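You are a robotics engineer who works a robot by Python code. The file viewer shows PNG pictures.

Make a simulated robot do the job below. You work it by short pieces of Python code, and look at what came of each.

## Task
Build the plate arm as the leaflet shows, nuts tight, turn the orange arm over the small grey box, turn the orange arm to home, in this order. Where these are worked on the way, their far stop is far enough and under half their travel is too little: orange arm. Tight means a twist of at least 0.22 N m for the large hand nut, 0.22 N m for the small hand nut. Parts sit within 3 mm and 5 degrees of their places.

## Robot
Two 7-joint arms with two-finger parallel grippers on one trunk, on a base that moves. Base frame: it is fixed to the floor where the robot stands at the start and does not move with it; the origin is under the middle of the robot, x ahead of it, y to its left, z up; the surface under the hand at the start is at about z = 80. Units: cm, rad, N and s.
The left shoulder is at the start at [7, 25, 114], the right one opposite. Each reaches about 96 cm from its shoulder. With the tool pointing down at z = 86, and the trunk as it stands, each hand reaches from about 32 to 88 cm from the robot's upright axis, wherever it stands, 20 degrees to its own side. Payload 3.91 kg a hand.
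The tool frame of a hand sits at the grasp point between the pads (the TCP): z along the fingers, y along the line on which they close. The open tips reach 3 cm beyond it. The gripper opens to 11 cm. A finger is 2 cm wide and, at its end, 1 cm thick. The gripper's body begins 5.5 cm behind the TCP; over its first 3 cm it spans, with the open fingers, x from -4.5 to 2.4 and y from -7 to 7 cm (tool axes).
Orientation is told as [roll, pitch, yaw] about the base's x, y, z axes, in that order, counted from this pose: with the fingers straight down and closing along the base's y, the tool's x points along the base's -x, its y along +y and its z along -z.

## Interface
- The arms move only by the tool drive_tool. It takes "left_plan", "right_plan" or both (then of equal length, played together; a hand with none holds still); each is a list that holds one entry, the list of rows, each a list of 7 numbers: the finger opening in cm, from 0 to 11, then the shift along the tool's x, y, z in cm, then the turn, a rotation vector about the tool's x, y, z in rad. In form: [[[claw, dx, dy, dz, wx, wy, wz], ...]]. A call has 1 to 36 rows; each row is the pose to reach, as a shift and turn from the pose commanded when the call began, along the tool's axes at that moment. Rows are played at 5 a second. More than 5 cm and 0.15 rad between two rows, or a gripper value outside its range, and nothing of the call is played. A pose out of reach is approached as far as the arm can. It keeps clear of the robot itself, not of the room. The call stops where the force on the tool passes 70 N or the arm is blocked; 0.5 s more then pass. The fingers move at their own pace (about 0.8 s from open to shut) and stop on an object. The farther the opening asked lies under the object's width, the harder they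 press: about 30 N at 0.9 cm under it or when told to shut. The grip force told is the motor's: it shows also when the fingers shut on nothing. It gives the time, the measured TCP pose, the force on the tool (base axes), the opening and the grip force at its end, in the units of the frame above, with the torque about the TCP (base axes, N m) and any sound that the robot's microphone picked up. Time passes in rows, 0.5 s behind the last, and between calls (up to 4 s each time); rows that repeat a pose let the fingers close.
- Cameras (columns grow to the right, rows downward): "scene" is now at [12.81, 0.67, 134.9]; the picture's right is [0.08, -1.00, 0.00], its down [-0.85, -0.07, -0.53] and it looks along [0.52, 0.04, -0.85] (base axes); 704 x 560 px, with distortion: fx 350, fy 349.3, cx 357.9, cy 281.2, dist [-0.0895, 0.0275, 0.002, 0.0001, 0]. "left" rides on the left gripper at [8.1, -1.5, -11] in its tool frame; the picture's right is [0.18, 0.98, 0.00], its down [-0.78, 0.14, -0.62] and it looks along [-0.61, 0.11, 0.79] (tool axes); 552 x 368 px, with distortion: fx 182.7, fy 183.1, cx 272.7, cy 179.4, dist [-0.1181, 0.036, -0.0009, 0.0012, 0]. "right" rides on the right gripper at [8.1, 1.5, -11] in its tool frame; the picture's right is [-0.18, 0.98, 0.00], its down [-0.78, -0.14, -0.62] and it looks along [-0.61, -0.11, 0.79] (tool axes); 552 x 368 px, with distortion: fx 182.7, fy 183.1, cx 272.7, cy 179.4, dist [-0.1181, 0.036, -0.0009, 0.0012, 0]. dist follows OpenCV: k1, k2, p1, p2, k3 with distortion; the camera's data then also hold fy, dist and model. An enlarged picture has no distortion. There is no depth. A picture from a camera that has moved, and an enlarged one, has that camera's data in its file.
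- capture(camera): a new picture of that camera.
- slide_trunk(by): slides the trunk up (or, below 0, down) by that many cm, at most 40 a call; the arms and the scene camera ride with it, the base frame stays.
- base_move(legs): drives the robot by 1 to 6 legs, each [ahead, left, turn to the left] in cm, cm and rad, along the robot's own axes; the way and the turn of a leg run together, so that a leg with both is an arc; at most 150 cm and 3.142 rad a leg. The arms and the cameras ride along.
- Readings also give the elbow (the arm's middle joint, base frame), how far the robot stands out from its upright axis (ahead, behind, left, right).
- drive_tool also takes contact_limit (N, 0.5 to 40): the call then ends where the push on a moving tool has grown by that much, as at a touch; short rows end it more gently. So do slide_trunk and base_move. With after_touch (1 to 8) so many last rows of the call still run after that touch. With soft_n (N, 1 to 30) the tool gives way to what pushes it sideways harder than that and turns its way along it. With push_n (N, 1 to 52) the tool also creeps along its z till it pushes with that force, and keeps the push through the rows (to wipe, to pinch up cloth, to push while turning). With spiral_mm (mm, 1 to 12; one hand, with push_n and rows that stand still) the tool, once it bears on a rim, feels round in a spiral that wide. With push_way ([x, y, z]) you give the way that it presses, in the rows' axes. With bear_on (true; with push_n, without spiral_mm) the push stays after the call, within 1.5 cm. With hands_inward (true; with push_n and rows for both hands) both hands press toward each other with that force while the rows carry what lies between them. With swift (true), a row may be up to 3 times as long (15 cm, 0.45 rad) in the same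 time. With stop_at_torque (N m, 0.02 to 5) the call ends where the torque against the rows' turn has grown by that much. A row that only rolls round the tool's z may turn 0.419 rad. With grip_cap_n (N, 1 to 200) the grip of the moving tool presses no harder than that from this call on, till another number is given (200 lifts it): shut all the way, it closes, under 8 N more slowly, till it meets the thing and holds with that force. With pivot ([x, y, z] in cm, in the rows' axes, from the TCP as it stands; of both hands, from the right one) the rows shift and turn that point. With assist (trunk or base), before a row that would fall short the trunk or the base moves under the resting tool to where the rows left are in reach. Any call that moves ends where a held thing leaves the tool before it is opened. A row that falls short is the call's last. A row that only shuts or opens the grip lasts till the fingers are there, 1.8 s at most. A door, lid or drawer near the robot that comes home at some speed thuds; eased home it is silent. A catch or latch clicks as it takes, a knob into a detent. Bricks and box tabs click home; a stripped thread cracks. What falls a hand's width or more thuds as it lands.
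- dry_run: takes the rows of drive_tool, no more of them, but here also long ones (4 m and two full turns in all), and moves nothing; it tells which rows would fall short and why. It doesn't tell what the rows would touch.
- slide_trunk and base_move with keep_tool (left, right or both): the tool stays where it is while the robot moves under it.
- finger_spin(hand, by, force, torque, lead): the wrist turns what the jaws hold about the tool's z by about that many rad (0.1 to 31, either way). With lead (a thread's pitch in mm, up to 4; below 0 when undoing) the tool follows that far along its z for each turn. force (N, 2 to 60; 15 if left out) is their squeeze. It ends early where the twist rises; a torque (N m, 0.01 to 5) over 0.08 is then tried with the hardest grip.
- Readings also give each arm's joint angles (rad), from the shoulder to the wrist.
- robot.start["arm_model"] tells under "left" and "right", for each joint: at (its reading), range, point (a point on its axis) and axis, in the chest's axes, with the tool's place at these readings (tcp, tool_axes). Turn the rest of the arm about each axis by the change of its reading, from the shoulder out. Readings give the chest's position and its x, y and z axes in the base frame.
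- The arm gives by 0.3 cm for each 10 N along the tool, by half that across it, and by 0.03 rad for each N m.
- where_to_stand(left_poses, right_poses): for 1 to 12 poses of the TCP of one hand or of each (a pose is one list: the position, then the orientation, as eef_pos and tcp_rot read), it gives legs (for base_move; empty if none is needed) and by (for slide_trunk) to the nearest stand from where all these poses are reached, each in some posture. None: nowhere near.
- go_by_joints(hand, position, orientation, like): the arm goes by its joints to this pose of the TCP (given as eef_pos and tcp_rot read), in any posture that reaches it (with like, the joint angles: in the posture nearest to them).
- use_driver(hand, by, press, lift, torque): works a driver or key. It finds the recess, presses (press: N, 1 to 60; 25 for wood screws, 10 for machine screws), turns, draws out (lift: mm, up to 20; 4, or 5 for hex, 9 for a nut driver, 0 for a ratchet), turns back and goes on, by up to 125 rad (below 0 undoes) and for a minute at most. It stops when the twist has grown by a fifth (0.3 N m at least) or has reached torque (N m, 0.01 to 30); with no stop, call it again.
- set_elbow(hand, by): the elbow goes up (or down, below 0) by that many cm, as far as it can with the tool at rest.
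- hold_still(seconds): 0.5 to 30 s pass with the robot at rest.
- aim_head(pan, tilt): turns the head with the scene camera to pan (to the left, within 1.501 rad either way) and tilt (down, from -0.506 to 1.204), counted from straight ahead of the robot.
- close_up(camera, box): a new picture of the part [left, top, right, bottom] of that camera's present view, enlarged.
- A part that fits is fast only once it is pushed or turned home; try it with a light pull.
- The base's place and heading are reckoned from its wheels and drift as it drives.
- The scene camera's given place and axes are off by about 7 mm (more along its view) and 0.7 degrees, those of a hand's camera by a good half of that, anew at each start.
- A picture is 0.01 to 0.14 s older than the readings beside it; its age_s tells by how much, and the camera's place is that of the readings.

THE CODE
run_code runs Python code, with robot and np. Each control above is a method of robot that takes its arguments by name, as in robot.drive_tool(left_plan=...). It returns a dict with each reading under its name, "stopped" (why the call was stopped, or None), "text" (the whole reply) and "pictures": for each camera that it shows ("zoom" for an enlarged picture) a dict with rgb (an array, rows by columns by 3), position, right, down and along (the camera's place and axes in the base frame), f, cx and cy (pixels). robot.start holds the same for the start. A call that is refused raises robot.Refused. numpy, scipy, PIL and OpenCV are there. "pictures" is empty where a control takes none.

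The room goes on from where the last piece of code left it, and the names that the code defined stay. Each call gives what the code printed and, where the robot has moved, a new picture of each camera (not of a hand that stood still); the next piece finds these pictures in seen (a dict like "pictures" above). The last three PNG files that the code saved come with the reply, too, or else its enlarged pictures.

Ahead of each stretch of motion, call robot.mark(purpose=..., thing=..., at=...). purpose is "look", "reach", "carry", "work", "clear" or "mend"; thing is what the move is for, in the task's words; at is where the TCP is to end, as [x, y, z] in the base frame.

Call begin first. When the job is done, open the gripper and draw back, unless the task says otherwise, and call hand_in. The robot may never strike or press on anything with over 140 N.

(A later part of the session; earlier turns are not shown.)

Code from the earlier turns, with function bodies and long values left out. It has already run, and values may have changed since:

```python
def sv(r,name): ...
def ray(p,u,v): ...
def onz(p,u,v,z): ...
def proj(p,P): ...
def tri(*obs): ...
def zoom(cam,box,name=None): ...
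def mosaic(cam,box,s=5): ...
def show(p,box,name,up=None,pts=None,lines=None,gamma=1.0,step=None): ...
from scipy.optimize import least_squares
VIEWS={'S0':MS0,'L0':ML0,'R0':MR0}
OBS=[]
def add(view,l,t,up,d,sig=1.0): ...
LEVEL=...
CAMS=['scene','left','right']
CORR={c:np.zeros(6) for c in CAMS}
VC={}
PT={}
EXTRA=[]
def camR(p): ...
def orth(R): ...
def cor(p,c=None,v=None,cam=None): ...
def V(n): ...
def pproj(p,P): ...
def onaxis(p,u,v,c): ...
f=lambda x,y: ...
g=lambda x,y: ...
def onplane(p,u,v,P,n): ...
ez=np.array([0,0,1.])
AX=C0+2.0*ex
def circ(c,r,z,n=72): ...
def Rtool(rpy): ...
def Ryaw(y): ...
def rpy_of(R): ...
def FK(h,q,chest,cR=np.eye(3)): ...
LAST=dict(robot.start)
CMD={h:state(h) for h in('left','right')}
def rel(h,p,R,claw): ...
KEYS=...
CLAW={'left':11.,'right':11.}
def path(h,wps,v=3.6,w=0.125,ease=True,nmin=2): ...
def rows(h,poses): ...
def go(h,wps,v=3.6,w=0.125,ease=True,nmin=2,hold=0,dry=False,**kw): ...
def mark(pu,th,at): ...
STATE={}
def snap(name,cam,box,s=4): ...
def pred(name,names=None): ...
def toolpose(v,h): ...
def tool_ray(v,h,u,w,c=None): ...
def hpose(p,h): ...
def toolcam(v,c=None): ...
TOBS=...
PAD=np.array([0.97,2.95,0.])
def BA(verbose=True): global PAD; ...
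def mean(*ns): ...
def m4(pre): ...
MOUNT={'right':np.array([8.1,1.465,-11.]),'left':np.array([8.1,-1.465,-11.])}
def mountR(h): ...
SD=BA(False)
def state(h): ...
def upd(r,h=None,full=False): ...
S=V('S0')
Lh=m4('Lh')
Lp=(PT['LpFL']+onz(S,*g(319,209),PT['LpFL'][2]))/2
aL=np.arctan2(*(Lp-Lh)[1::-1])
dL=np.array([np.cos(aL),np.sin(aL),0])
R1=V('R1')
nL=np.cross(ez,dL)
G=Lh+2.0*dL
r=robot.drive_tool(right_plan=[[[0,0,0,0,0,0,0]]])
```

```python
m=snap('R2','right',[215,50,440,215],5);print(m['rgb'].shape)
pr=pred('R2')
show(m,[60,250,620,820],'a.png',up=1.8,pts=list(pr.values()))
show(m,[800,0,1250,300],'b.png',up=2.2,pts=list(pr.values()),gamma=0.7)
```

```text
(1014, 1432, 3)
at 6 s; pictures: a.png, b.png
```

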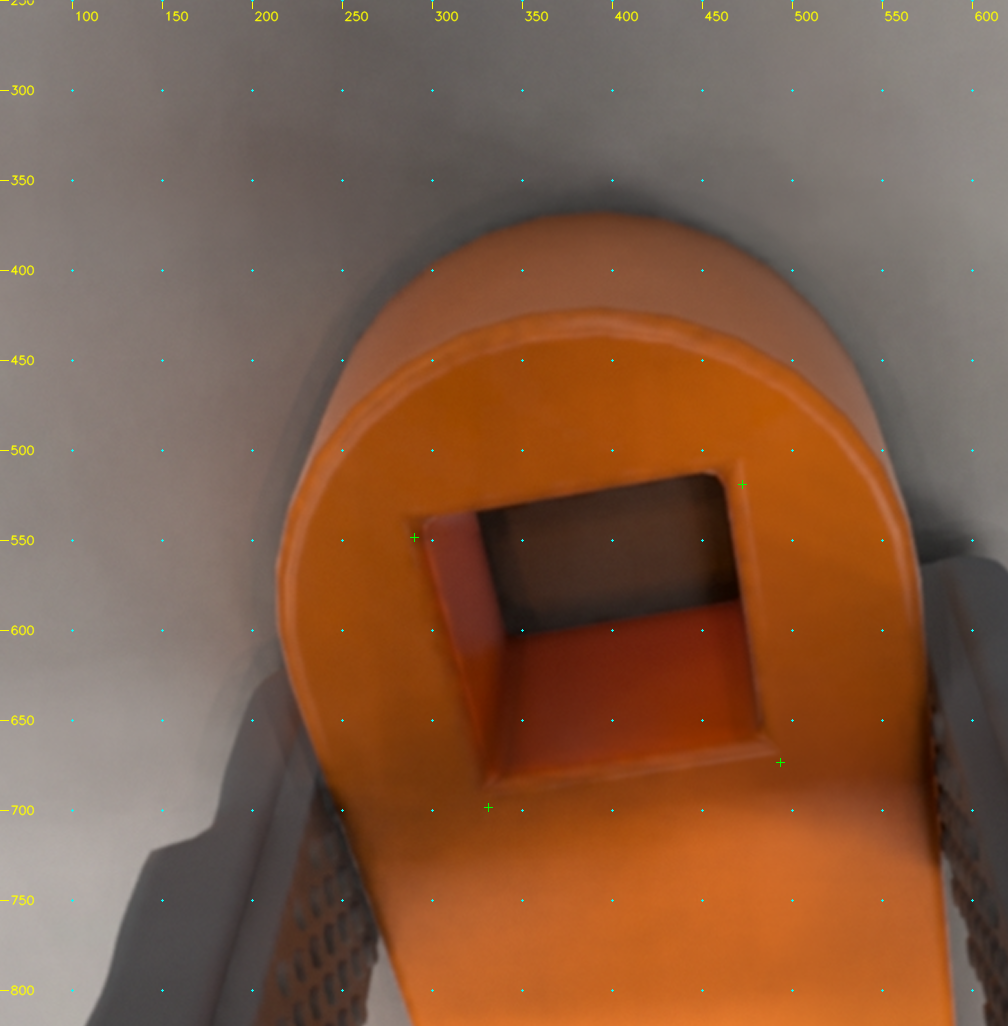

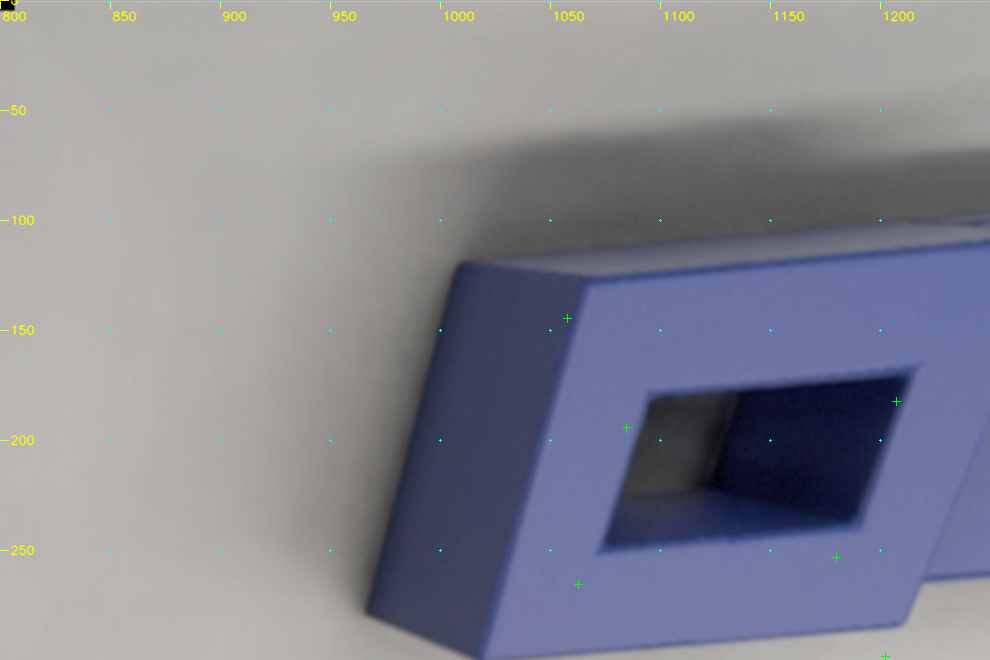

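```python
add('R2',800,0,2.2,dict(BNR=(585,281),BhNR=(646,391),BhNL=(923,363),BhFL=(862,526),BhFR=(597,556),BFL=(904,625)),1.5)
show(VIEWS['R2'],[950,80,1300,340],'a.png',up=3,gamma=0.7)
src=None
import inspect
VS={'scene':np.array([.05,.05,.05,.001,.001,.001]),'left':np.array([.1,.1,.1,.004,.004,.004]),'right':np.array([.1,.1,.1,.004,.004,.004])}
def BA(verbose=True):
    global PAD
    names=sorted({o[1] for o in OBS}); vs=sorted({o[0] for o in OBS})
    for n in names:
        if n not in PT:
            ob=[(cor(VIEWS[o[0]]),o[2],o[3]) for o in OBS if o[1]==n]
            PT[n]=tri(*ob)[0] if len(ob)>1 else onz(*ob[0],82)
    ni={n:i for i,n in enumerate(names)};nv=6*len(vs)
    x0=np.concatenate([CORR[c] for c in CAMS]+[VC.get(v,np.zeros(6)) for v in vs]+[PT[n] for n in names]+[PAD])
    byv={v:[o for o in OBS if o[0]==v] for v in vs};WS=np.array([VS[VIEWS[v]['cam']] for v in vs])
    idx={v:[ni[o[1]] for o in byv[v]] for v in vs};uv={v:np.array([o[2:4] for o in byv[v]]) for v in vs};sg={v:np.array([o[4] for o in byv[v]])[:,None] for v in vs}
    def tres(C,pad):
        tc={v:toolcam(v,C[CAMS.index(VIEWS[v]['cam'])]) for v in {t[0] for t in TOBS}}
        return np.array([pproj(tc[v],[sx*pad[0],y+np.sign(y)*pad[2],pad[1]])[0]-[u,w] for v,u,w,sx,y in TOBS])
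    def res(x):
        C=x[:18].reshape(3,6);W=x[18:18+nv].reshape(-1,6);P=x[18+nv:-3].reshape(-1,3);r=[]
        for k,v in enumerate(vs):
            p=cor(VIEWS[v],C[CAMS.index(VIEWS[v]['cam'])],W[k])
            r.append(((pproj(p,P[idx[v]])-uv[v])/sg[v]).ravel())
        r.append(C[0]/[.4,.4,.6,.007,.007,.007]);r.append((C[1:]/[.25,.25,.35,.004,.004,.004]).ravel())
        r.append((W/WS).ravel())
        r.append(tres(C,x[-3:]).ravel()/1.5);r.append((x[-3:]-[1,2.97,0])/[.1,.08,.05])
        for g_ in LEVEL:
            z=P[[ni[n] for n in g_ if n in ni],2]
            if len(z): r.append((z-z.mean())/0.02)
        D={n:P[ni[n]] for n in names}
        for e in EXTRA: r.append(np.atleast_1d(e(D)))
        return np.concatenate(r)
    s=least_squares(res,x0,loss='soft_l1',f_scale=2,x_scale='jac',max_nfev=25);x=s.x
    for i,c in enumerate(CAMS): CORR[c]=x[6*i:6*i+6]
    for k,v in enumerate(vs): VC[v]=x[18+6*k:24+6*k]
    P=x[18+nv:-3].reshape(-1,3);PAD=x[-3:]
    for n in names: PT[n]=P[ni[n]]
    cov=np.linalg.pinv(s.jac.T@s.jac);sd=np.sqrt(np.diag(cov))
    if verbose:
        for i,c in enumerate(CAMS): print(c,CORR[c][:3],np.degrees(CORR[c][3:]),'sd',sd[6*i:6*i+3],np.degrees(sd[6*i+3:6*i+6]))
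        print('pad',PAD,'max res',np.abs(tres(x[:18].reshape(3,6),PAD)).max())
        for v in vs:
            e=pproj(V(v),P[idx[v]])-uv[v];w=np.argmax(np.abs(e).max(1))
            print(v,'rms %.2f'%np.sqrt((e**2).mean()),'worst',byv[v][w][1],e[w],VC[v][:3],np.degrees(VC[v][3:]))
    return {n:sd[18+nv+3*ni[n]:][:3] for n in names}
add('R2',60,250,1.8,dict(LhNR=(408,517),LhNL=(744,460),LhFL=(782,752),LhFR=(483,791)),2.5)
SD=BA()
def truepose(v):
    h=VIEWS[v]['cam'];w=V(v);t=toolcam(v);R=camR(w)@camR(t).T;return w['position']-R@t['position'],R
for v in('R0','R1','R2','L0'):
    h=VIEWS[v]['cam'];p,R=hpose(VIEWS[v],h);p2,R2=truepose(v);print(v,'cam',p,rpy_of(R),'fit',p2,rpy_of(R2),'read',STATE[v][h+'_eef_pos'],STATE[v][h+'_tcp_rot'])
    s=STATE[v];f_=FK(h,s[h+'_joint angles'],np.array(s['chest position']),np.array(s['chest axes']).T);print('    FK',f_[1],rpy_of(orth(f_[2])))
```

```text
scene [ 0.102 -0.086  0.148] [ 0.244 -0.028  0.239] sd [0.147 0.147 0.171] [0.14  0.121 0.115]
left [-0.028  0.125  0.339] [-0.088 -0.039 -0.092] sd [0.054 0.074 0.132] [0.199 0.164 0.138]
right [-0.086 -0.018 -0.46 ] [-0.084  0.53   0.03 ] sd [0.056 0.066 0.146] [0.159 0.173 0.11 ]
pad [0.957 2.979 0.019] max res 2.3904002261897404
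L0 rms 0.40 worst ShNL [-1.426  0.846] [-0.033 -0.027  0.088] [-0.004 -0.081 -0.207]
R0 rms 0.64 worst LhNR [-2.68   0.563] [ 0.054  0.007 -0.096] [-0.107  0.136  0.04 ]
R1 rms 0.77 worst Ph2 [-0.253 -2.477] [-0.052 -0.051 -0.06 ] [0.072 0.253 0.105]
R2 rms 0.80 worst LhFL [-0.608 -1.902] [0.022 0.054 0.049] [-0.069  0.044 -0.04 ]
S0 rms 0.44 worst LhNL [0.408 1.521] [ 0.002 -0.001  0.001] [ 0.005 -0.001  0.005]
R0 cam [ 39.791 -14.902 107.571] [-0.001  0.003 -0.001] fit [ 39.774 -14.81  107.667] [ 0.001  0.    -0.   ] read [39.77, -14.82, 107.53] [-0.002, 0.003, -0.002]
    FK [ 39.292 -14.828 107.586] [-0.002 -0.003 -0.   ]
R1 cam [ 40.559 -33.165  90.508] [ 0.002 -0.006  0.237] fit [ 40.467 -33.159  90.514] [ 0.007 -0.006  0.238] read [40.33, -33.03, 90.26] [0.005, -0.006, 0.237]
    FK [ 39.994 -33.226  90.504] [ 0.002 -0.009  0.238]
R2 cam [ 40.479 -33.039  83.563] [-0.     0.007  0.243] fit [ 40.562 -33.     83.567] [-0.     0.006  0.244] read [40.53, -32.99, 83.34] [0.0, 0.005, 0.245]
    FK [ 40.189 -32.963  83.576] [-0.001  0.003  0.246]
L0 cam [ 62.191  33.799 109.921] [ 0.001  0.003 -0.   ] fit [ 62.234  33.752 109.835] [-0.002  0.002  0.002] read [62.26, 33.96, 109.65] [0.0, 0.001, 0.0]
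    FK [ 61.75   33.764 110.   ] [ 0.001 -0.003 -0.001]
at 6 s; pictures: a.png
```

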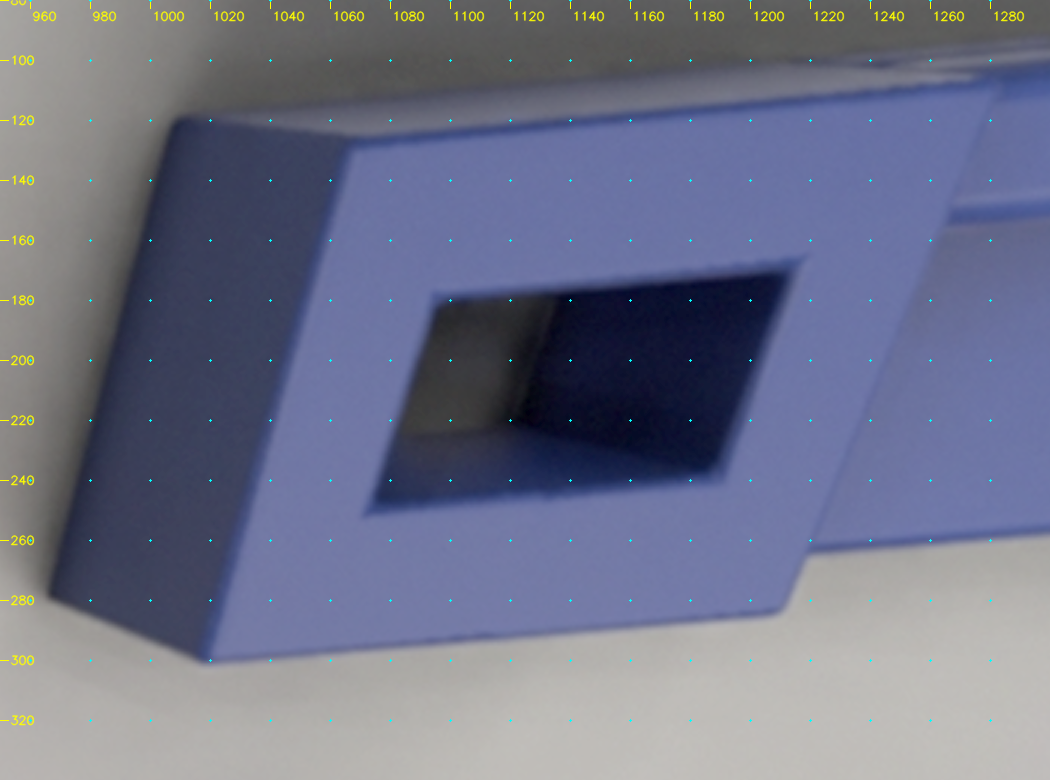

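```python
p2,R2=truepose('R2');Lh=m4('Lh');hT=R2.T@(Lh-p2);print('hole top in tool',hT,'Lh',Lh)
S=V('S0');Lp=(PT['LpFL']+onz(S,*g(319,209),PT['LpFL'][2]))/2;aL=np.arctan2(*(Lp-Lh)[1::-1]);print('link dir - tool yaw',np.degrees(aL-rpy_of(R2)[2]))
d=(PT['sFL']-PT['sNL']+PT['sFR']-PT['sNR']);YAW=np.arctan2(d[1],d[0]);ex=np.array([np.cos(YAW),np.sin(YAW),0]);ey=np.cross(ez,ex)
print('stud',PT['stud'],SD['stud'],'axis from plate',m4('s')+2*ex,np.degrees(YAW))
AX=(PT['stud']+m4('s')+2*ex)/2;AX[2]=0
y1=YAW+np.pi/2
def tcp_for(pt,ptT,yaw): return np.array(pt,float)-Ryaw(yaw)@ptT
T1=tcp_for([AX[0],AX[1],93.9+2.8],hT,y1);print(T1)
p0=CMD['right'][0]
wps=[(p0+[0,0,4],aL,0),(p0+[3,3,14],aL+0.2,0),([51,-21,104],0.95,0),(T1+[-1,-1,6.6],y1-0.06,0),(T1+[0,0,3.4],y1,0)]
ps=go('right',wps,dry=True)
for p,R,c in ps: print(p,round(rpy_of(R)[2],2),'hole bottom',p+R@(hT+[0,0,2.8]),'far end',p+R@(hT+[-14,0,2.8]))
```

```text
hole top in tool [1.935 0.053 0.763] Lh [ 38.667 -33.418  82.815]
link dir - tool yaw -0.2679215821287832
stud [ 60.713 -10.266  98.287] [0.124 0.082 0.152] axis from plate [ 60.651 -10.277  80.938] 8.410227341677967
[60.451 -8.349 97.463]
18 every row is in reach
[ 40.479 -33.039  85.055] 0.24 hole bottom [ 38.574 -33.452  81.499] far end [ 52.17  -30.115  81.448]
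[ 40.483 -33.034  87.872] 0.24 hole bottom [ 38.591 -33.443  84.309] far end [ 52.189 -30.115  84.309]
[ 40.946 -32.587  91.113] 0.27 hole bottom [ 39.067 -33.054  87.55 ] far end [ 52.557 -29.309  87.55 ]
[ 41.887 -31.663  94.149] 0.33 hole bottom [ 40.041 -32.246  90.586] far end [ 53.27  -27.664  90.586]
[ 43.135 -30.398  96.943] 0.42 hole bottom [ 41.344 -31.134  93.38 ] far end [ 54.146 -25.467  93.38 ]
[ 44.68  -28.707  99.329] 0.52 hole bottom [ 42.974 -29.621  95.766] far end [ 55.129 -22.675  95.766]
[ 46.404 -26.688 101.279] 0.63 hole bottom [ 44.812 -27.79   97.716] far end [ 56.105 -19.515  97.716]
[ 48.13  -24.599 102.763] 0.75 hole bottom [ 46.675 -25.876  99.2  ] far end [ 56.943 -16.359  99.2  ]
[ 49.799 -22.528 103.726] 0.86 hole bottom [ 48.5   -23.963 100.163] far end [ 57.607 -13.33  100.163]
[ 51.362 -20.528 104.005] 0.98 hole bottom [ 50.237 -22.104 100.442] far end [ 58.062 -10.495 100.442]
[ 52.78  -18.595 104.022] 1.09 hole bottom [ 51.843 -20.289 100.459] far end [ 58.283  -7.858 100.459]
[ 54.112 -16.692 104.036] 1.21 hole bottom [ 53.375 -18.483 100.473] far end [ 58.345  -5.395 100.473]
[ 55.404 -14.809 104.047] 1.32 hole bottom [ 54.878 -16.672 100.484] far end [ 58.312  -3.1   100.484]
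[ 56.698 -12.935 104.055] 1.44 hole bottom [ 56.39  -14.847 100.492] far end [ 58.243  -0.97  100.492]
[ 58.051 -11.063 104.061] 1.55 hole bottom [ 57.964 -12.998 100.498] far end [ 58.211   1.    100.498]
[ 59.613  -9.175 103.943] 1.67 hole bottom [ 59.748 -11.106 100.38 ] far end [ 58.389   2.827 100.38 ]
[ 60.231  -8.554 101.811] 1.71 hole bottom [ 60.439 -10.479  98.248] far end [58.56   3.395 98.248]
[ 60.451  -8.349 100.863] 1.72 hole bottom [ 60.682 -10.272  97.3  ] far end [58.634  3.578 97.3  ]
at 6 s; pictures: scene
```

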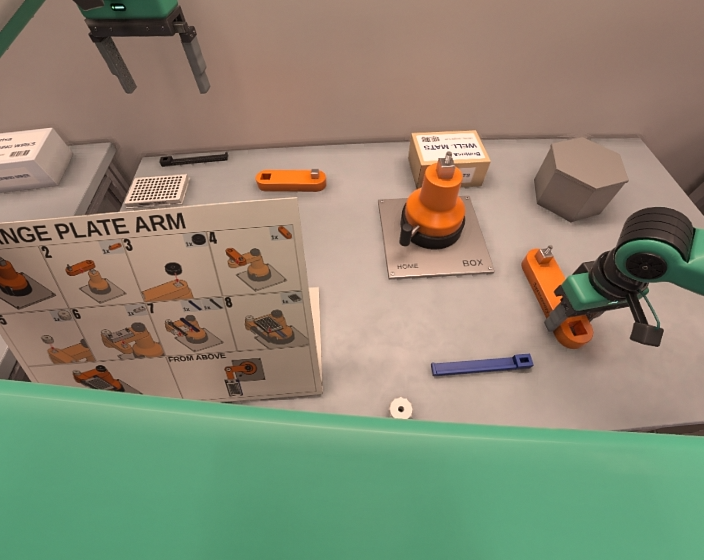

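```python
mark('carry','long orange arm link',T1)
wps=[(p0+[0,0,4],aL,0),(p0+[2.5,2.5,15],aL+0.2,0),([51,-21,106],0.95,0),(T1+[-2,-2.3,8.3],y1-0.15,0),(T1+[0,0,5.3],y1,0)]
r=go('right',wps)
```

```text
t 7.1 stopped: stopped in row 6 (right hand): the held thing left the tool; the commanded pose is now the measured one | right [ 41.68  -31.825  95.064] [ 0.    -0.003  0.344] F [-0.7, -0.5, -0.1] T [0.02, 0.0, 0.0] w 0.02 g 23.2
   q [1.407, 1.265, -1.375, 2.309, 1.555, -1.628, 0.695] elbow [20.65, -62.3, 111.93] chest [0.29, -0.2, 113.66] read [41.61, -31.79, 94.93]
    right joints allow a turn about the tool's z of: [2.269, -3.665] / stopped in row 6 (right hand): the held thing left the tool; the commanded pose is now the measured one
at 7 s; pictures: scene, right
```

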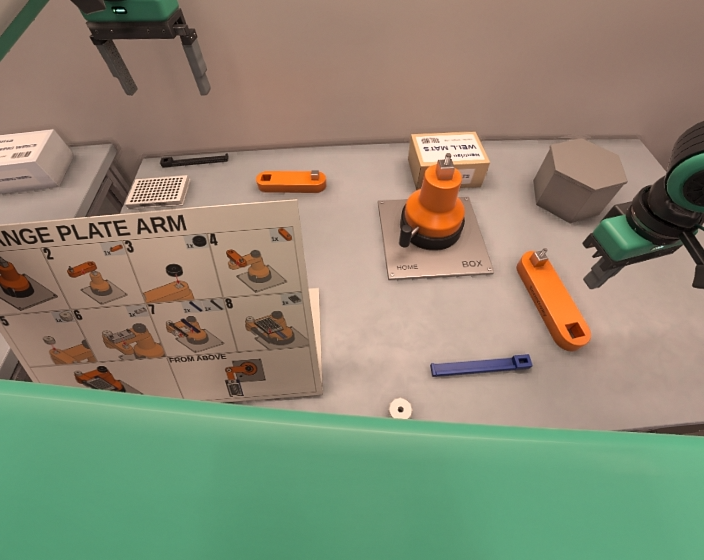

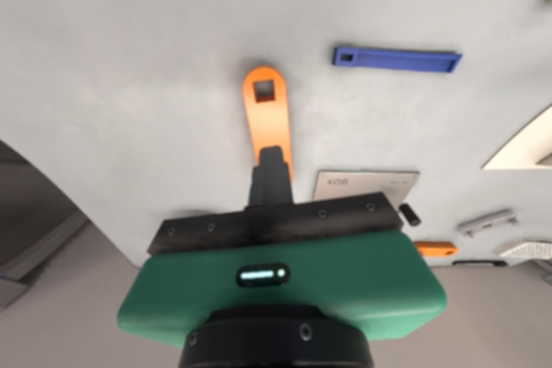

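```python
print(r['text'])
m=snap('R3','right',[215,30,480,215],4);m2=snap('S3','scene',[370,140,620,390],5)
pr=pred('R3');show(m,[0,0,m['rgb'].shape[1],m['rgb'].shape[0]],'a.png',up=1.1,pts=list(pr.values()))
pr=pred('S3');show(m2,[800,600,1350,1250],'b.png',up=1.6,pts=list(pr.values()))
```

```text
time: 7.1
left_eef_pos: [62.07, 33.73, 109.85]
left_tcp_rot: [0.0, -0.001, 0.0]
left_wrist_force: [0.0, 0.1, 0.2]
left_wrist_torque: [0.0, 0.0, 0.07]
left_width: 11.03
left_gripper_force: 0.0
left_joint angles: [1.529, 0.848, -1.101, 1.56, 1.534, -2.007, 0.698]
left_elbow: [34.83, 54.03, 113.42]
right_eef_pos: [41.61, -31.79, 94.93]
right_tcp_rot: [-0.002, -0.005, 0.344]
right_wrist_force: [-0.7, -0.5, -0.1]
right_wrist_torque: [0.02, 0.0, 0.0]
right_width: 0.02
right_gripper_force: 23.2
right_joint angles: [1.407, 1.265, -1.375, 2.309, 1.555, -1.628, 0.695]
right_elbow: [20.65, -62.3, 111.93]
right joints allow a turn about the tool's z of: [2.269, -3.665]
trunk travel left (down, up): [-56.9, 37.1]
robot x, y, heading: [0.31, -0.13, -0.002]
stands out: [67.9, 29.0, 62.1, 70.0]
chest position: [0.29, -0.2, 113.66]
chest axes: [[1.0, 0.0002, -0.0027], [-0.0001, 1.0, 0.0011], [0.0027, -0.0011, 1.0]]
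head pan, tilt: [0.084, 1.014]
stopped in row 6 (right hand): the held thing left the tool; the commanded pose is now the measured one
at 7 s; pictures: a.png, b.png
```

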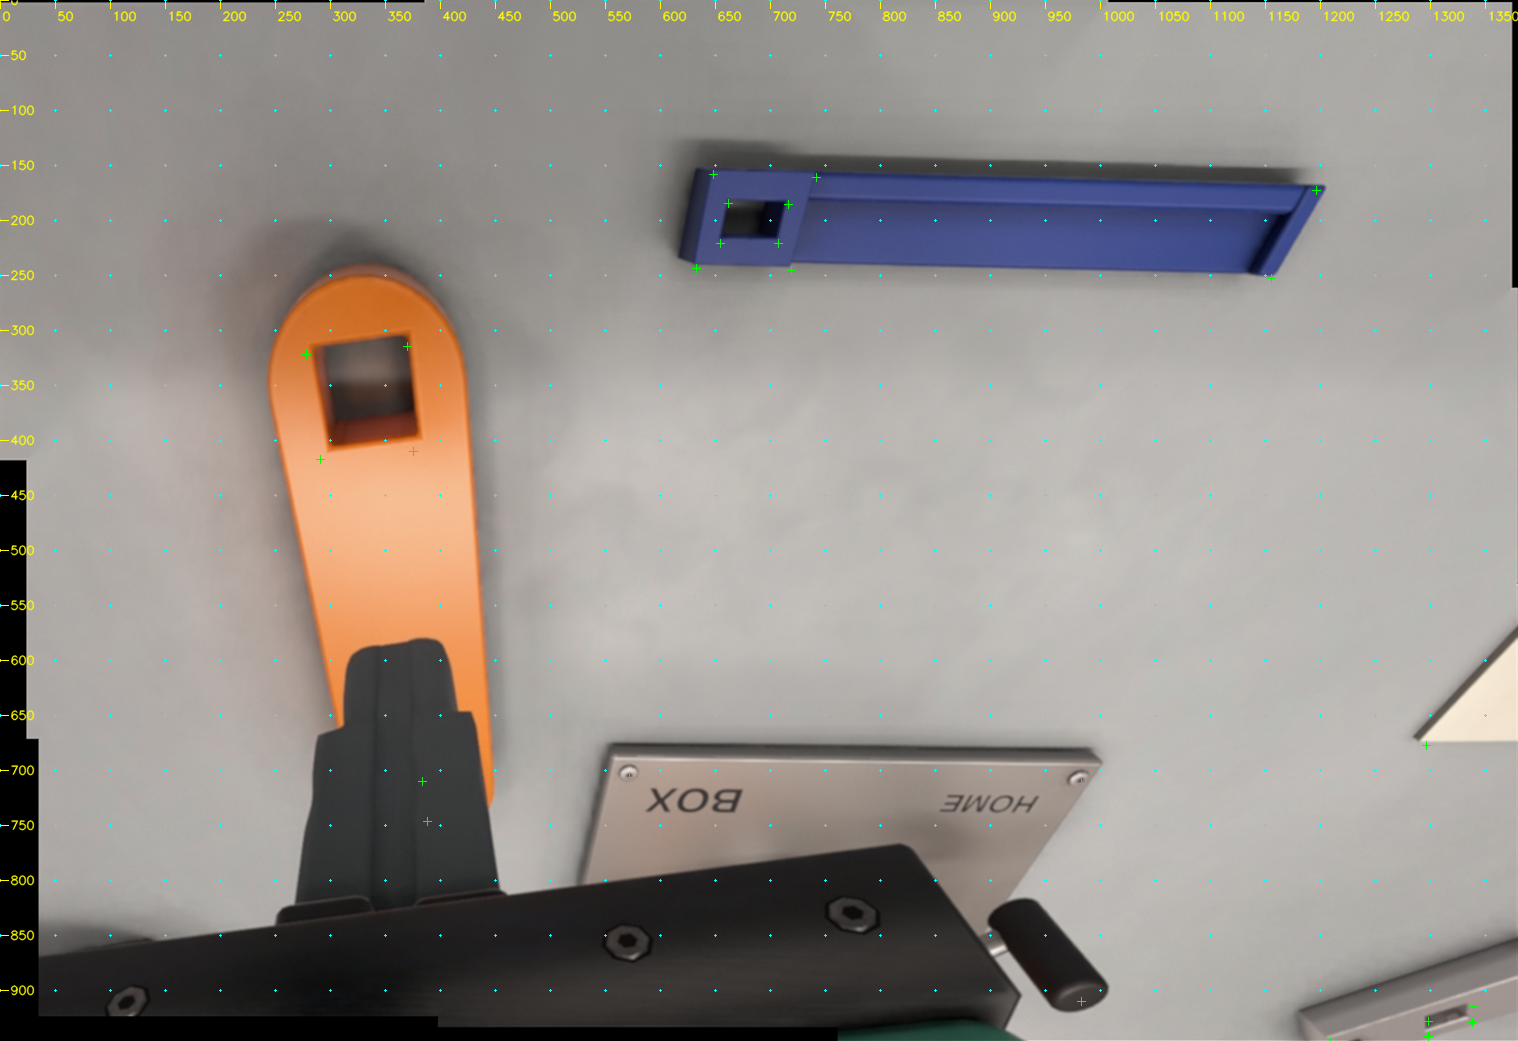

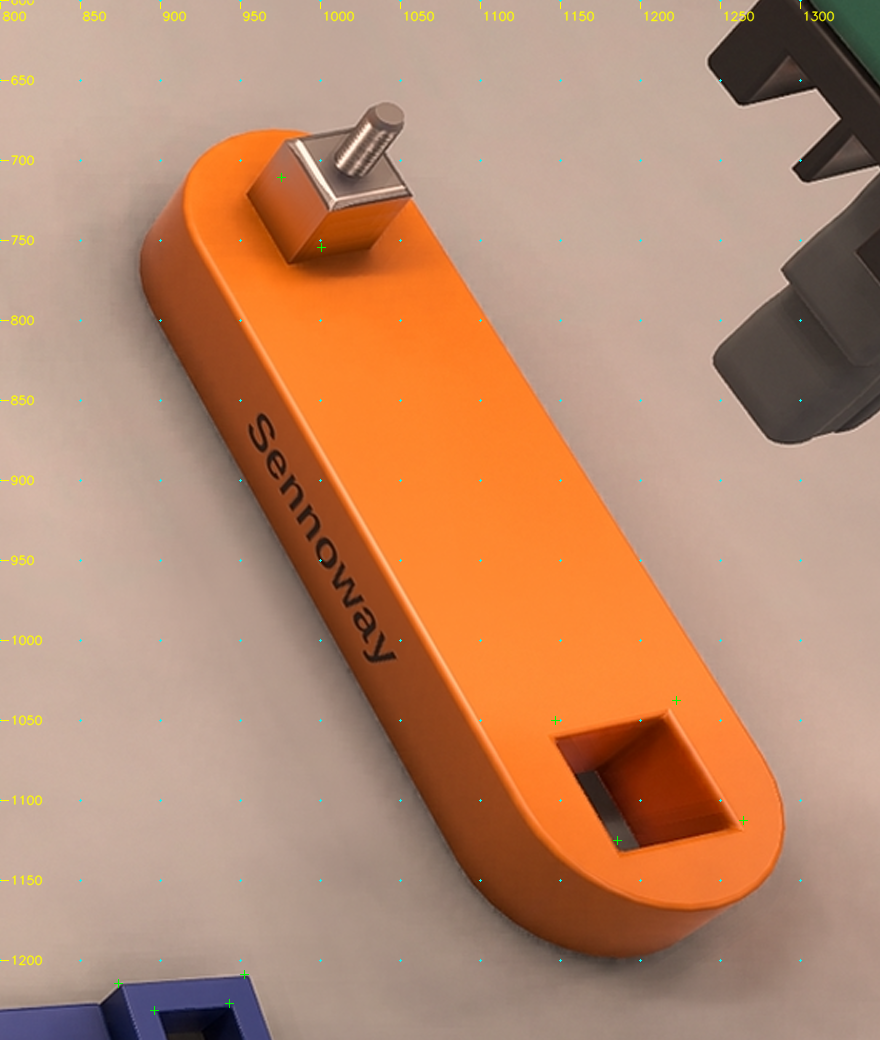

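```python
S3=V('S3');g3=lambda x,y:onz(S3,800+x/1.6,600+y/1.6,82.81)
Lh=np.mean([g3(*q) for q in[(552,737),(671,710),(743,829),(620,855)]],0);Lp=(g3(247,193)+g3(370,250))/2
aL=np.arctan2(*(Lp-Lh)[1::-1]);dL=np.array([np.cos(aL),np.sin(aL),0]);print(Lh,Lp,np.degrees(aL),np.linalg.norm(Lp-Lh))
G=Lh+7.6*dL;G[2]=83.25
mark('mend','long orange arm link',G)
CLAW['right']=0
r=go('right',[(G+[-1.8,-.4,10],aL,6.5),(G+[0,0,6.5],aL,8),(G,aL,7.5)],v=2.0)
m=snap('R4','right',[215,0,440,215],4)
pr=pred('R4');show(m,[0,0,m['rgb'].shape[1],m['rgb'].shape[0]],'a.png',up=1.0,pts=list(pr.values()))
```

```text
[ 38.384 -33.323  82.81 ] [ 51.775 -29.278  82.81 ] 16.810438223751415 13.988445333268889
t 9.2 stopped: None | right [ 45.739 -31.114  83.177] [0.    0.004 0.288] F [-0.5, 0.4, -0.7] T [-0.01, 0.01, 0.02] w 7.55 g 0.1
   q [1.203, 1.154, -1.477, 2.14, 1.312, -1.447, 0.707] elbow [23.81, -60.86, 107.66] chest [0.24, -0.14, 113.57] read [45.75, -31.1, 83.04]
    right joints allow a turn about the tool's z of: [2.269, -3.665]
at 9 s; pictures: scene, right, a.png
```

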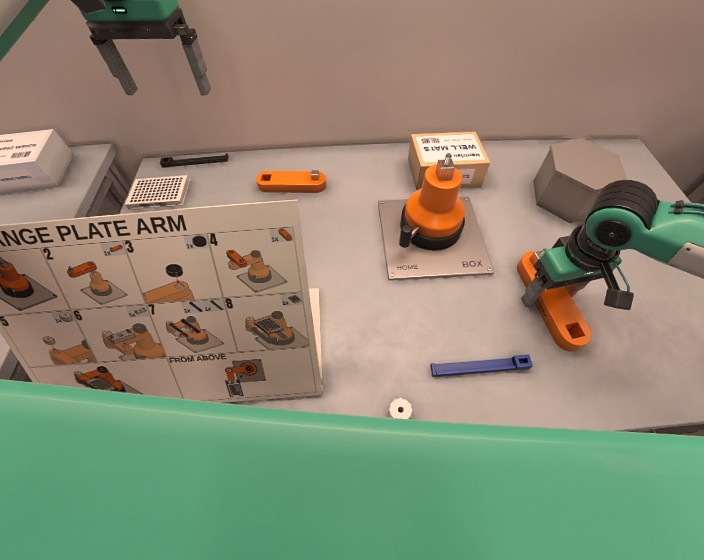

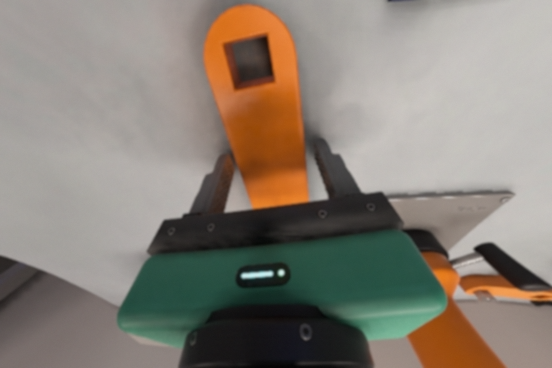

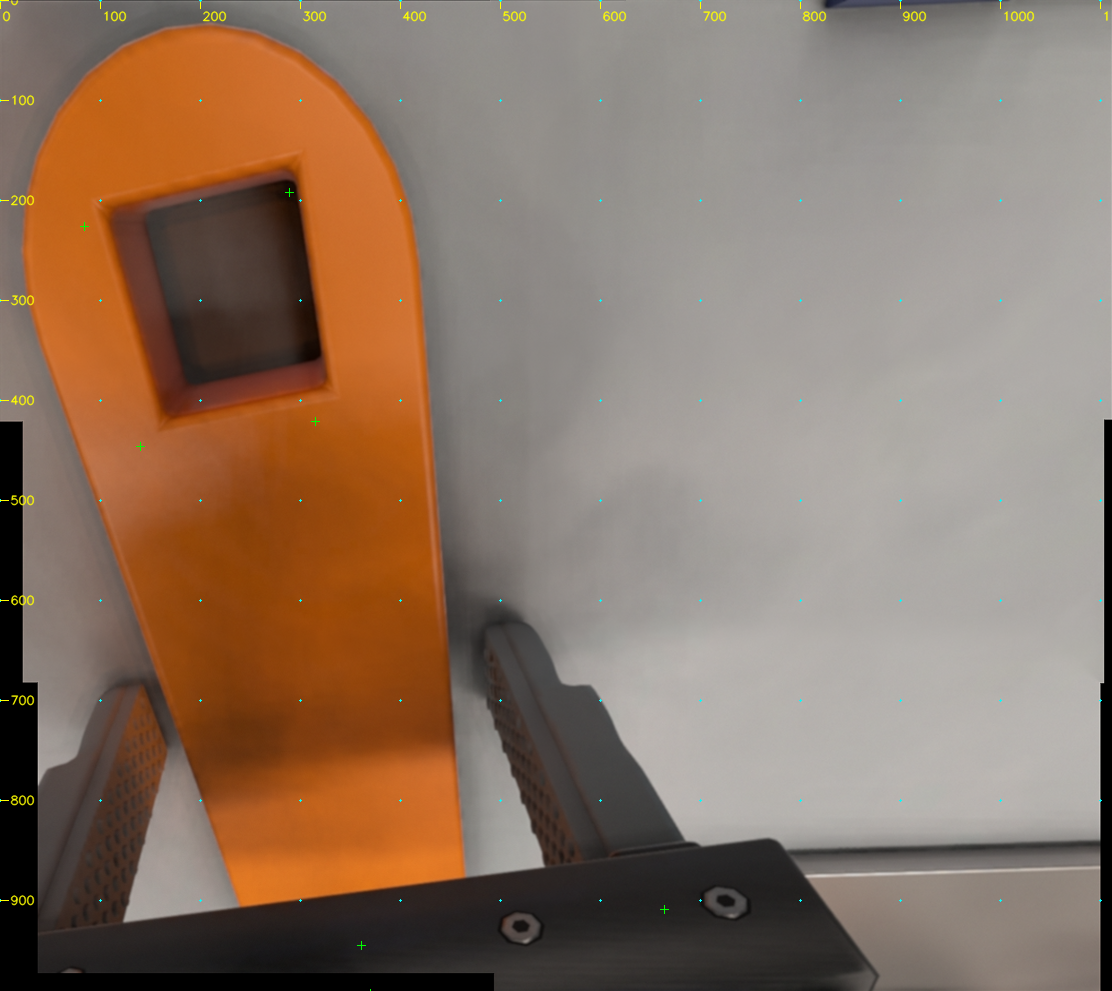

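```python
def grip(h,c,**kw):
    r=robot.drive_tool(**{h+'_plan':[[[c,0,0,0,0,0,0]]]},**kw);CLAW[h]=c;return upd(r,h)
r=grip('right',0)
r=go('right',[(CMD['right'][0]+[0,0,2],aL,0)],v=0.8,hold=3)
m=snap('R5','right',[195,0,330,215],5)
show(m,[0,0,m['rgb'].shape[1],m['rgb'].shape[0]],'a.png',up=0.9)
```

```text
t 10.3 stopped: None | right [ 45.74  -31.144  83.18 ] [0.    0.005 0.288] F [0.0, 1.3, 2.8] T [-0.07, 0.21, 0.01] w 5.39 g 30.2
   q [1.203, 1.154, -1.477, 2.14, 1.314, -1.447, 0.705] elbow [23.81, -60.86, 107.66] chest [0.23, -0.12, 113.58] read [45.75, -31.13, 83.05]
    left_mean force: [0.14, 0.11, -0.03] / right_mean force: [0.02, 0.36, 1.27] / right joints allow a turn about the tool's z of: [2.269, -3.665]
t 12.0 stopped: None | right [ 45.869 -31.076  85.076] [ 0.002 -0.001  0.298] F [-0.3, 0.0, -3.4] T [0.0, 0.0, 0.0] w 5.39 g 29.7
   q [1.227, 1.164, -1.452, 2.157, 1.346, -1.477, 0.696] elbow [23.78, -60.95, 107.97] chest [0.26, -0.15, 113.57] read [45.74, -31.11, 85.06]
    left_mean force: [0.02, 0.03, -0.4] / right_mean force: [-0.41, 0.07, -3.37] / right joints allow a turn about the tool's z of: [2.269, -3.665]
at 12 s; pictures: scene, right, a.png
```

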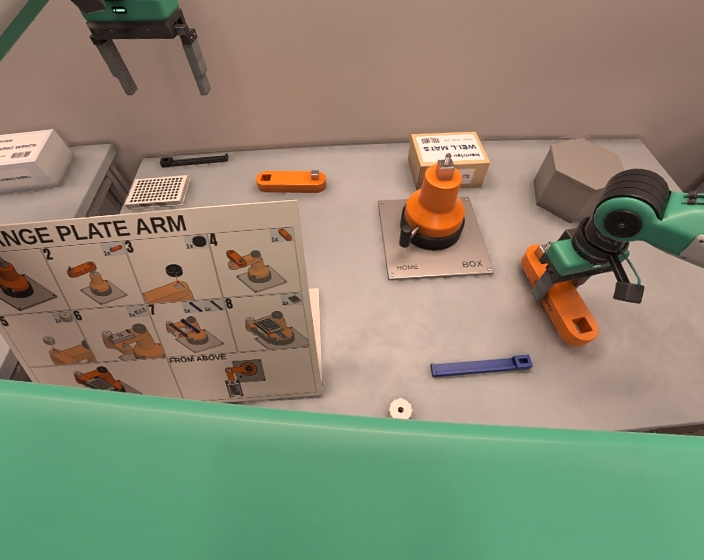

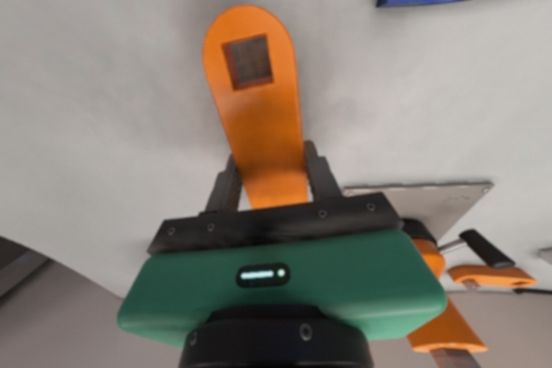

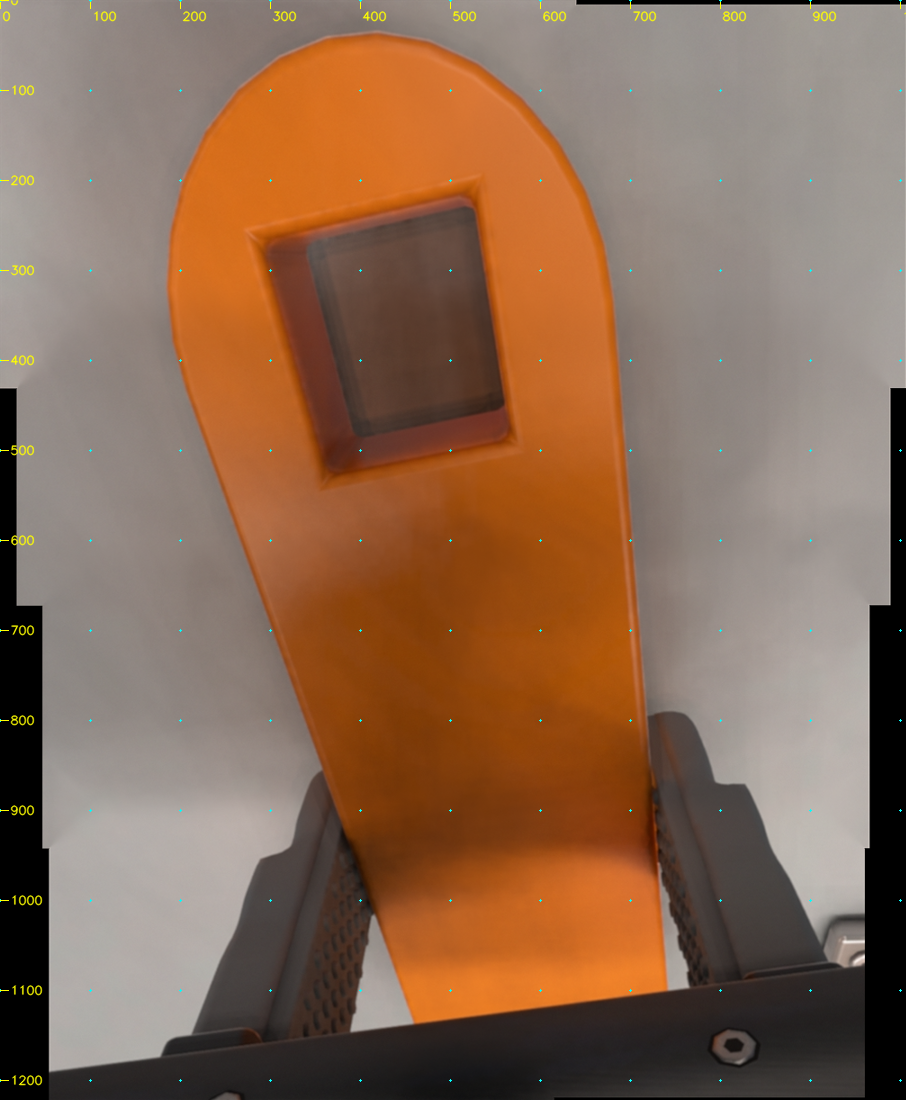

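```python
tc=toolcam('R5');zt=0.38
cs=np.array([onz(tc,x/.9,y/.9,zt) for x,y in[(245,230),(483,177),(522,452),(318,490)]]);print(cs,cs.mean(0))
hT=cs.mean(0)
T1=tcp_for([AX[0],AX[1],93.9+2.8],hT,y1);print(T1)
p0=CMD['right'][0]
mark('carry','long orange arm link',T1)
wps=[(p0+[0.3,0.5,5],aL,0),(p0+[2.5,4,14],aL+0.25,0),([53.5,-17,104.5],0.98,0),(T1+[-1.2,-2.6,7.2],y1-0.13,0),(T1+[0,0,5.2],y1,0)]
ps=go('right',wps,dry=True,v=3.2,w=0.11)
for p,R,c in ps: print(p,round(rpy_of(R)[2],2),'hole bottom',p+R@(hT+[0,0,2.8]),'far end',p+R@(hT+[-14,0,2.8]))
```

```text
[[ 9.022 -1.329  0.38 ]
 [ 9.003  1.36   0.38 ]
 [ 6.304  1.343  0.38 ]
 [ 6.329 -1.362  0.38 ]] [7.665 0.003 0.38 ]
[59.564 -2.689 97.08 ]
18 every row is in reach
[ 45.902 -31.016  86.448] 0.3 hole bottom [ 38.568 -33.238  83.263] far end [ 51.964 -29.167  83.272]
[ 46.074 -30.731  89.022] 0.29 hole bottom [ 38.736 -32.945  85.841] far end [ 52.138 -28.896  85.842]
[ 46.415 -30.186  92.005] 0.31 hole bottom [ 39.115 -32.52   88.825] far end [ 52.448 -28.252  88.825]
[ 46.989 -29.3    94.869] 0.38 hole bottom [ 39.864 -32.124  91.689] far end [ 52.877 -26.961  91.689]
[ 47.76  -28.082  97.555] 0.47 hole bottom [ 40.943 -31.584  94.375] far end [ 53.393 -25.182  94.375]
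[ 48.747 -26.415  99.8  ] 0.58 hole bottom [ 42.333 -30.611  96.62 ] far end [ 54.046 -22.942  96.62 ]
[ 49.92  -24.242 101.591] 0.68 hole bottom [ 43.952 -29.051  98.411] far end [ 54.85  -20.262  98.411]
[ 51.151 -21.849 103.032] 0.78 hole bottom [ 45.68  -27.217  99.852] far end [ 55.67  -17.409  99.852]
[ 52.411 -19.306 104.094] 0.88 hole bottom [ 47.52  -25.207 100.914] far end [ 56.45  -14.425 100.914]
[ 53.539 -16.915 104.5  ] 0.98 hole bottom [ 49.293 -23.296 101.32 ] far end [ 57.044 -11.637 101.32 ]
[ 54.48  -14.771 104.496] 1.09 hole bottom [ 50.926 -21.562 101.316] far end [ 57.413  -9.155 101.316]
[ 55.324 -12.732 104.481] 1.19 hole bottom [ 52.501 -19.857 101.301] far end [ 57.652  -6.84  101.301]
[ 56.114 -10.754 104.453] 1.3 hole bottom [ 54.054 -18.137 101.273] far end [ 57.812  -4.651 101.273]
[ 56.894  -8.796 104.408] 1.4 hole bottom [ 55.618 -16.354 101.228] far end [ 57.943  -2.548 101.228]
[ 57.707  -6.814 104.343] 1.51 hole bottom [ 57.23  -14.464 101.163] far end [ 58.095  -0.491 101.163]
[ 58.597  -4.767 104.128] 1.61 hole bottom [ 58.925 -12.425 100.948] far end [ 58.321   1.562 100.948]
[ 59.272  -3.311 102.884] 1.69 hole bottom [ 60.155 -10.925  99.704] far end [58.536  2.981 99.704]
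[ 59.564  -2.689 102.28 ] 1.72 hole bottom [ 60.682 -10.272  99.1  ] far end [58.634  3.578 99.1  ]
at 12 s; pictures: scene
```

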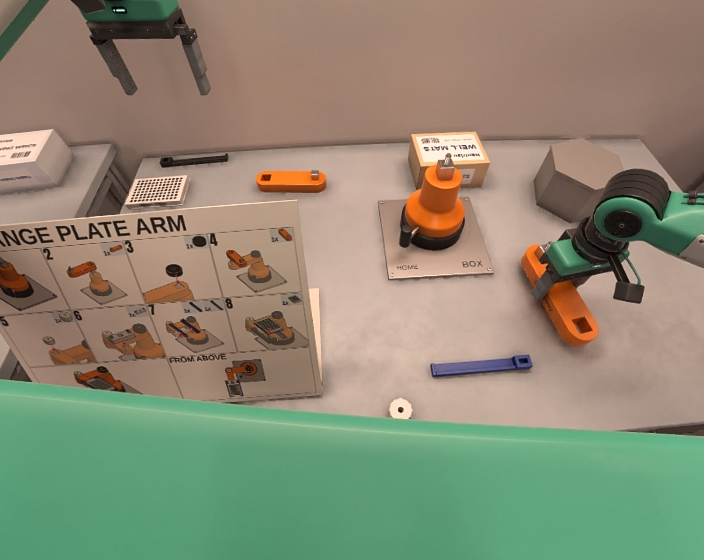

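```python
r=go('right',wps,v=3.2,w=0.11)
m=snap('R6','right',[195,0,310,130],6)
show(m,[100,0,900,800],'a.png',up=1.2)
m2=snap('S6','scene',[330,100,510,285],5)
show(m2,[0,0,m2['rgb'].shape[1],m2['rgb'].shape[0]],'b.png',up=1,pts=list(pred('S6').values()))
```

```text
t 16.8 stopped: None | right [ 59.291  -2.72  102.419] [-0.003  0.006  1.716] F [-0.1, 0.2, -3.4] T [-0.01, 0.04, 0.0] w 5.39 g 30.5
   q [1.592, 0.346, -1.405, 1.59, 1.585, -1.744, -0.469] elbow [45.49, -36.75, 115.55] chest [0.39, 0.15, 114.03] read [59.44, -2.61, 102.4]
    right joints allow a turn about the tool's z of: [3.491, -2.443]
at 17 s; pictures: scene, right, a.png, b.png
```

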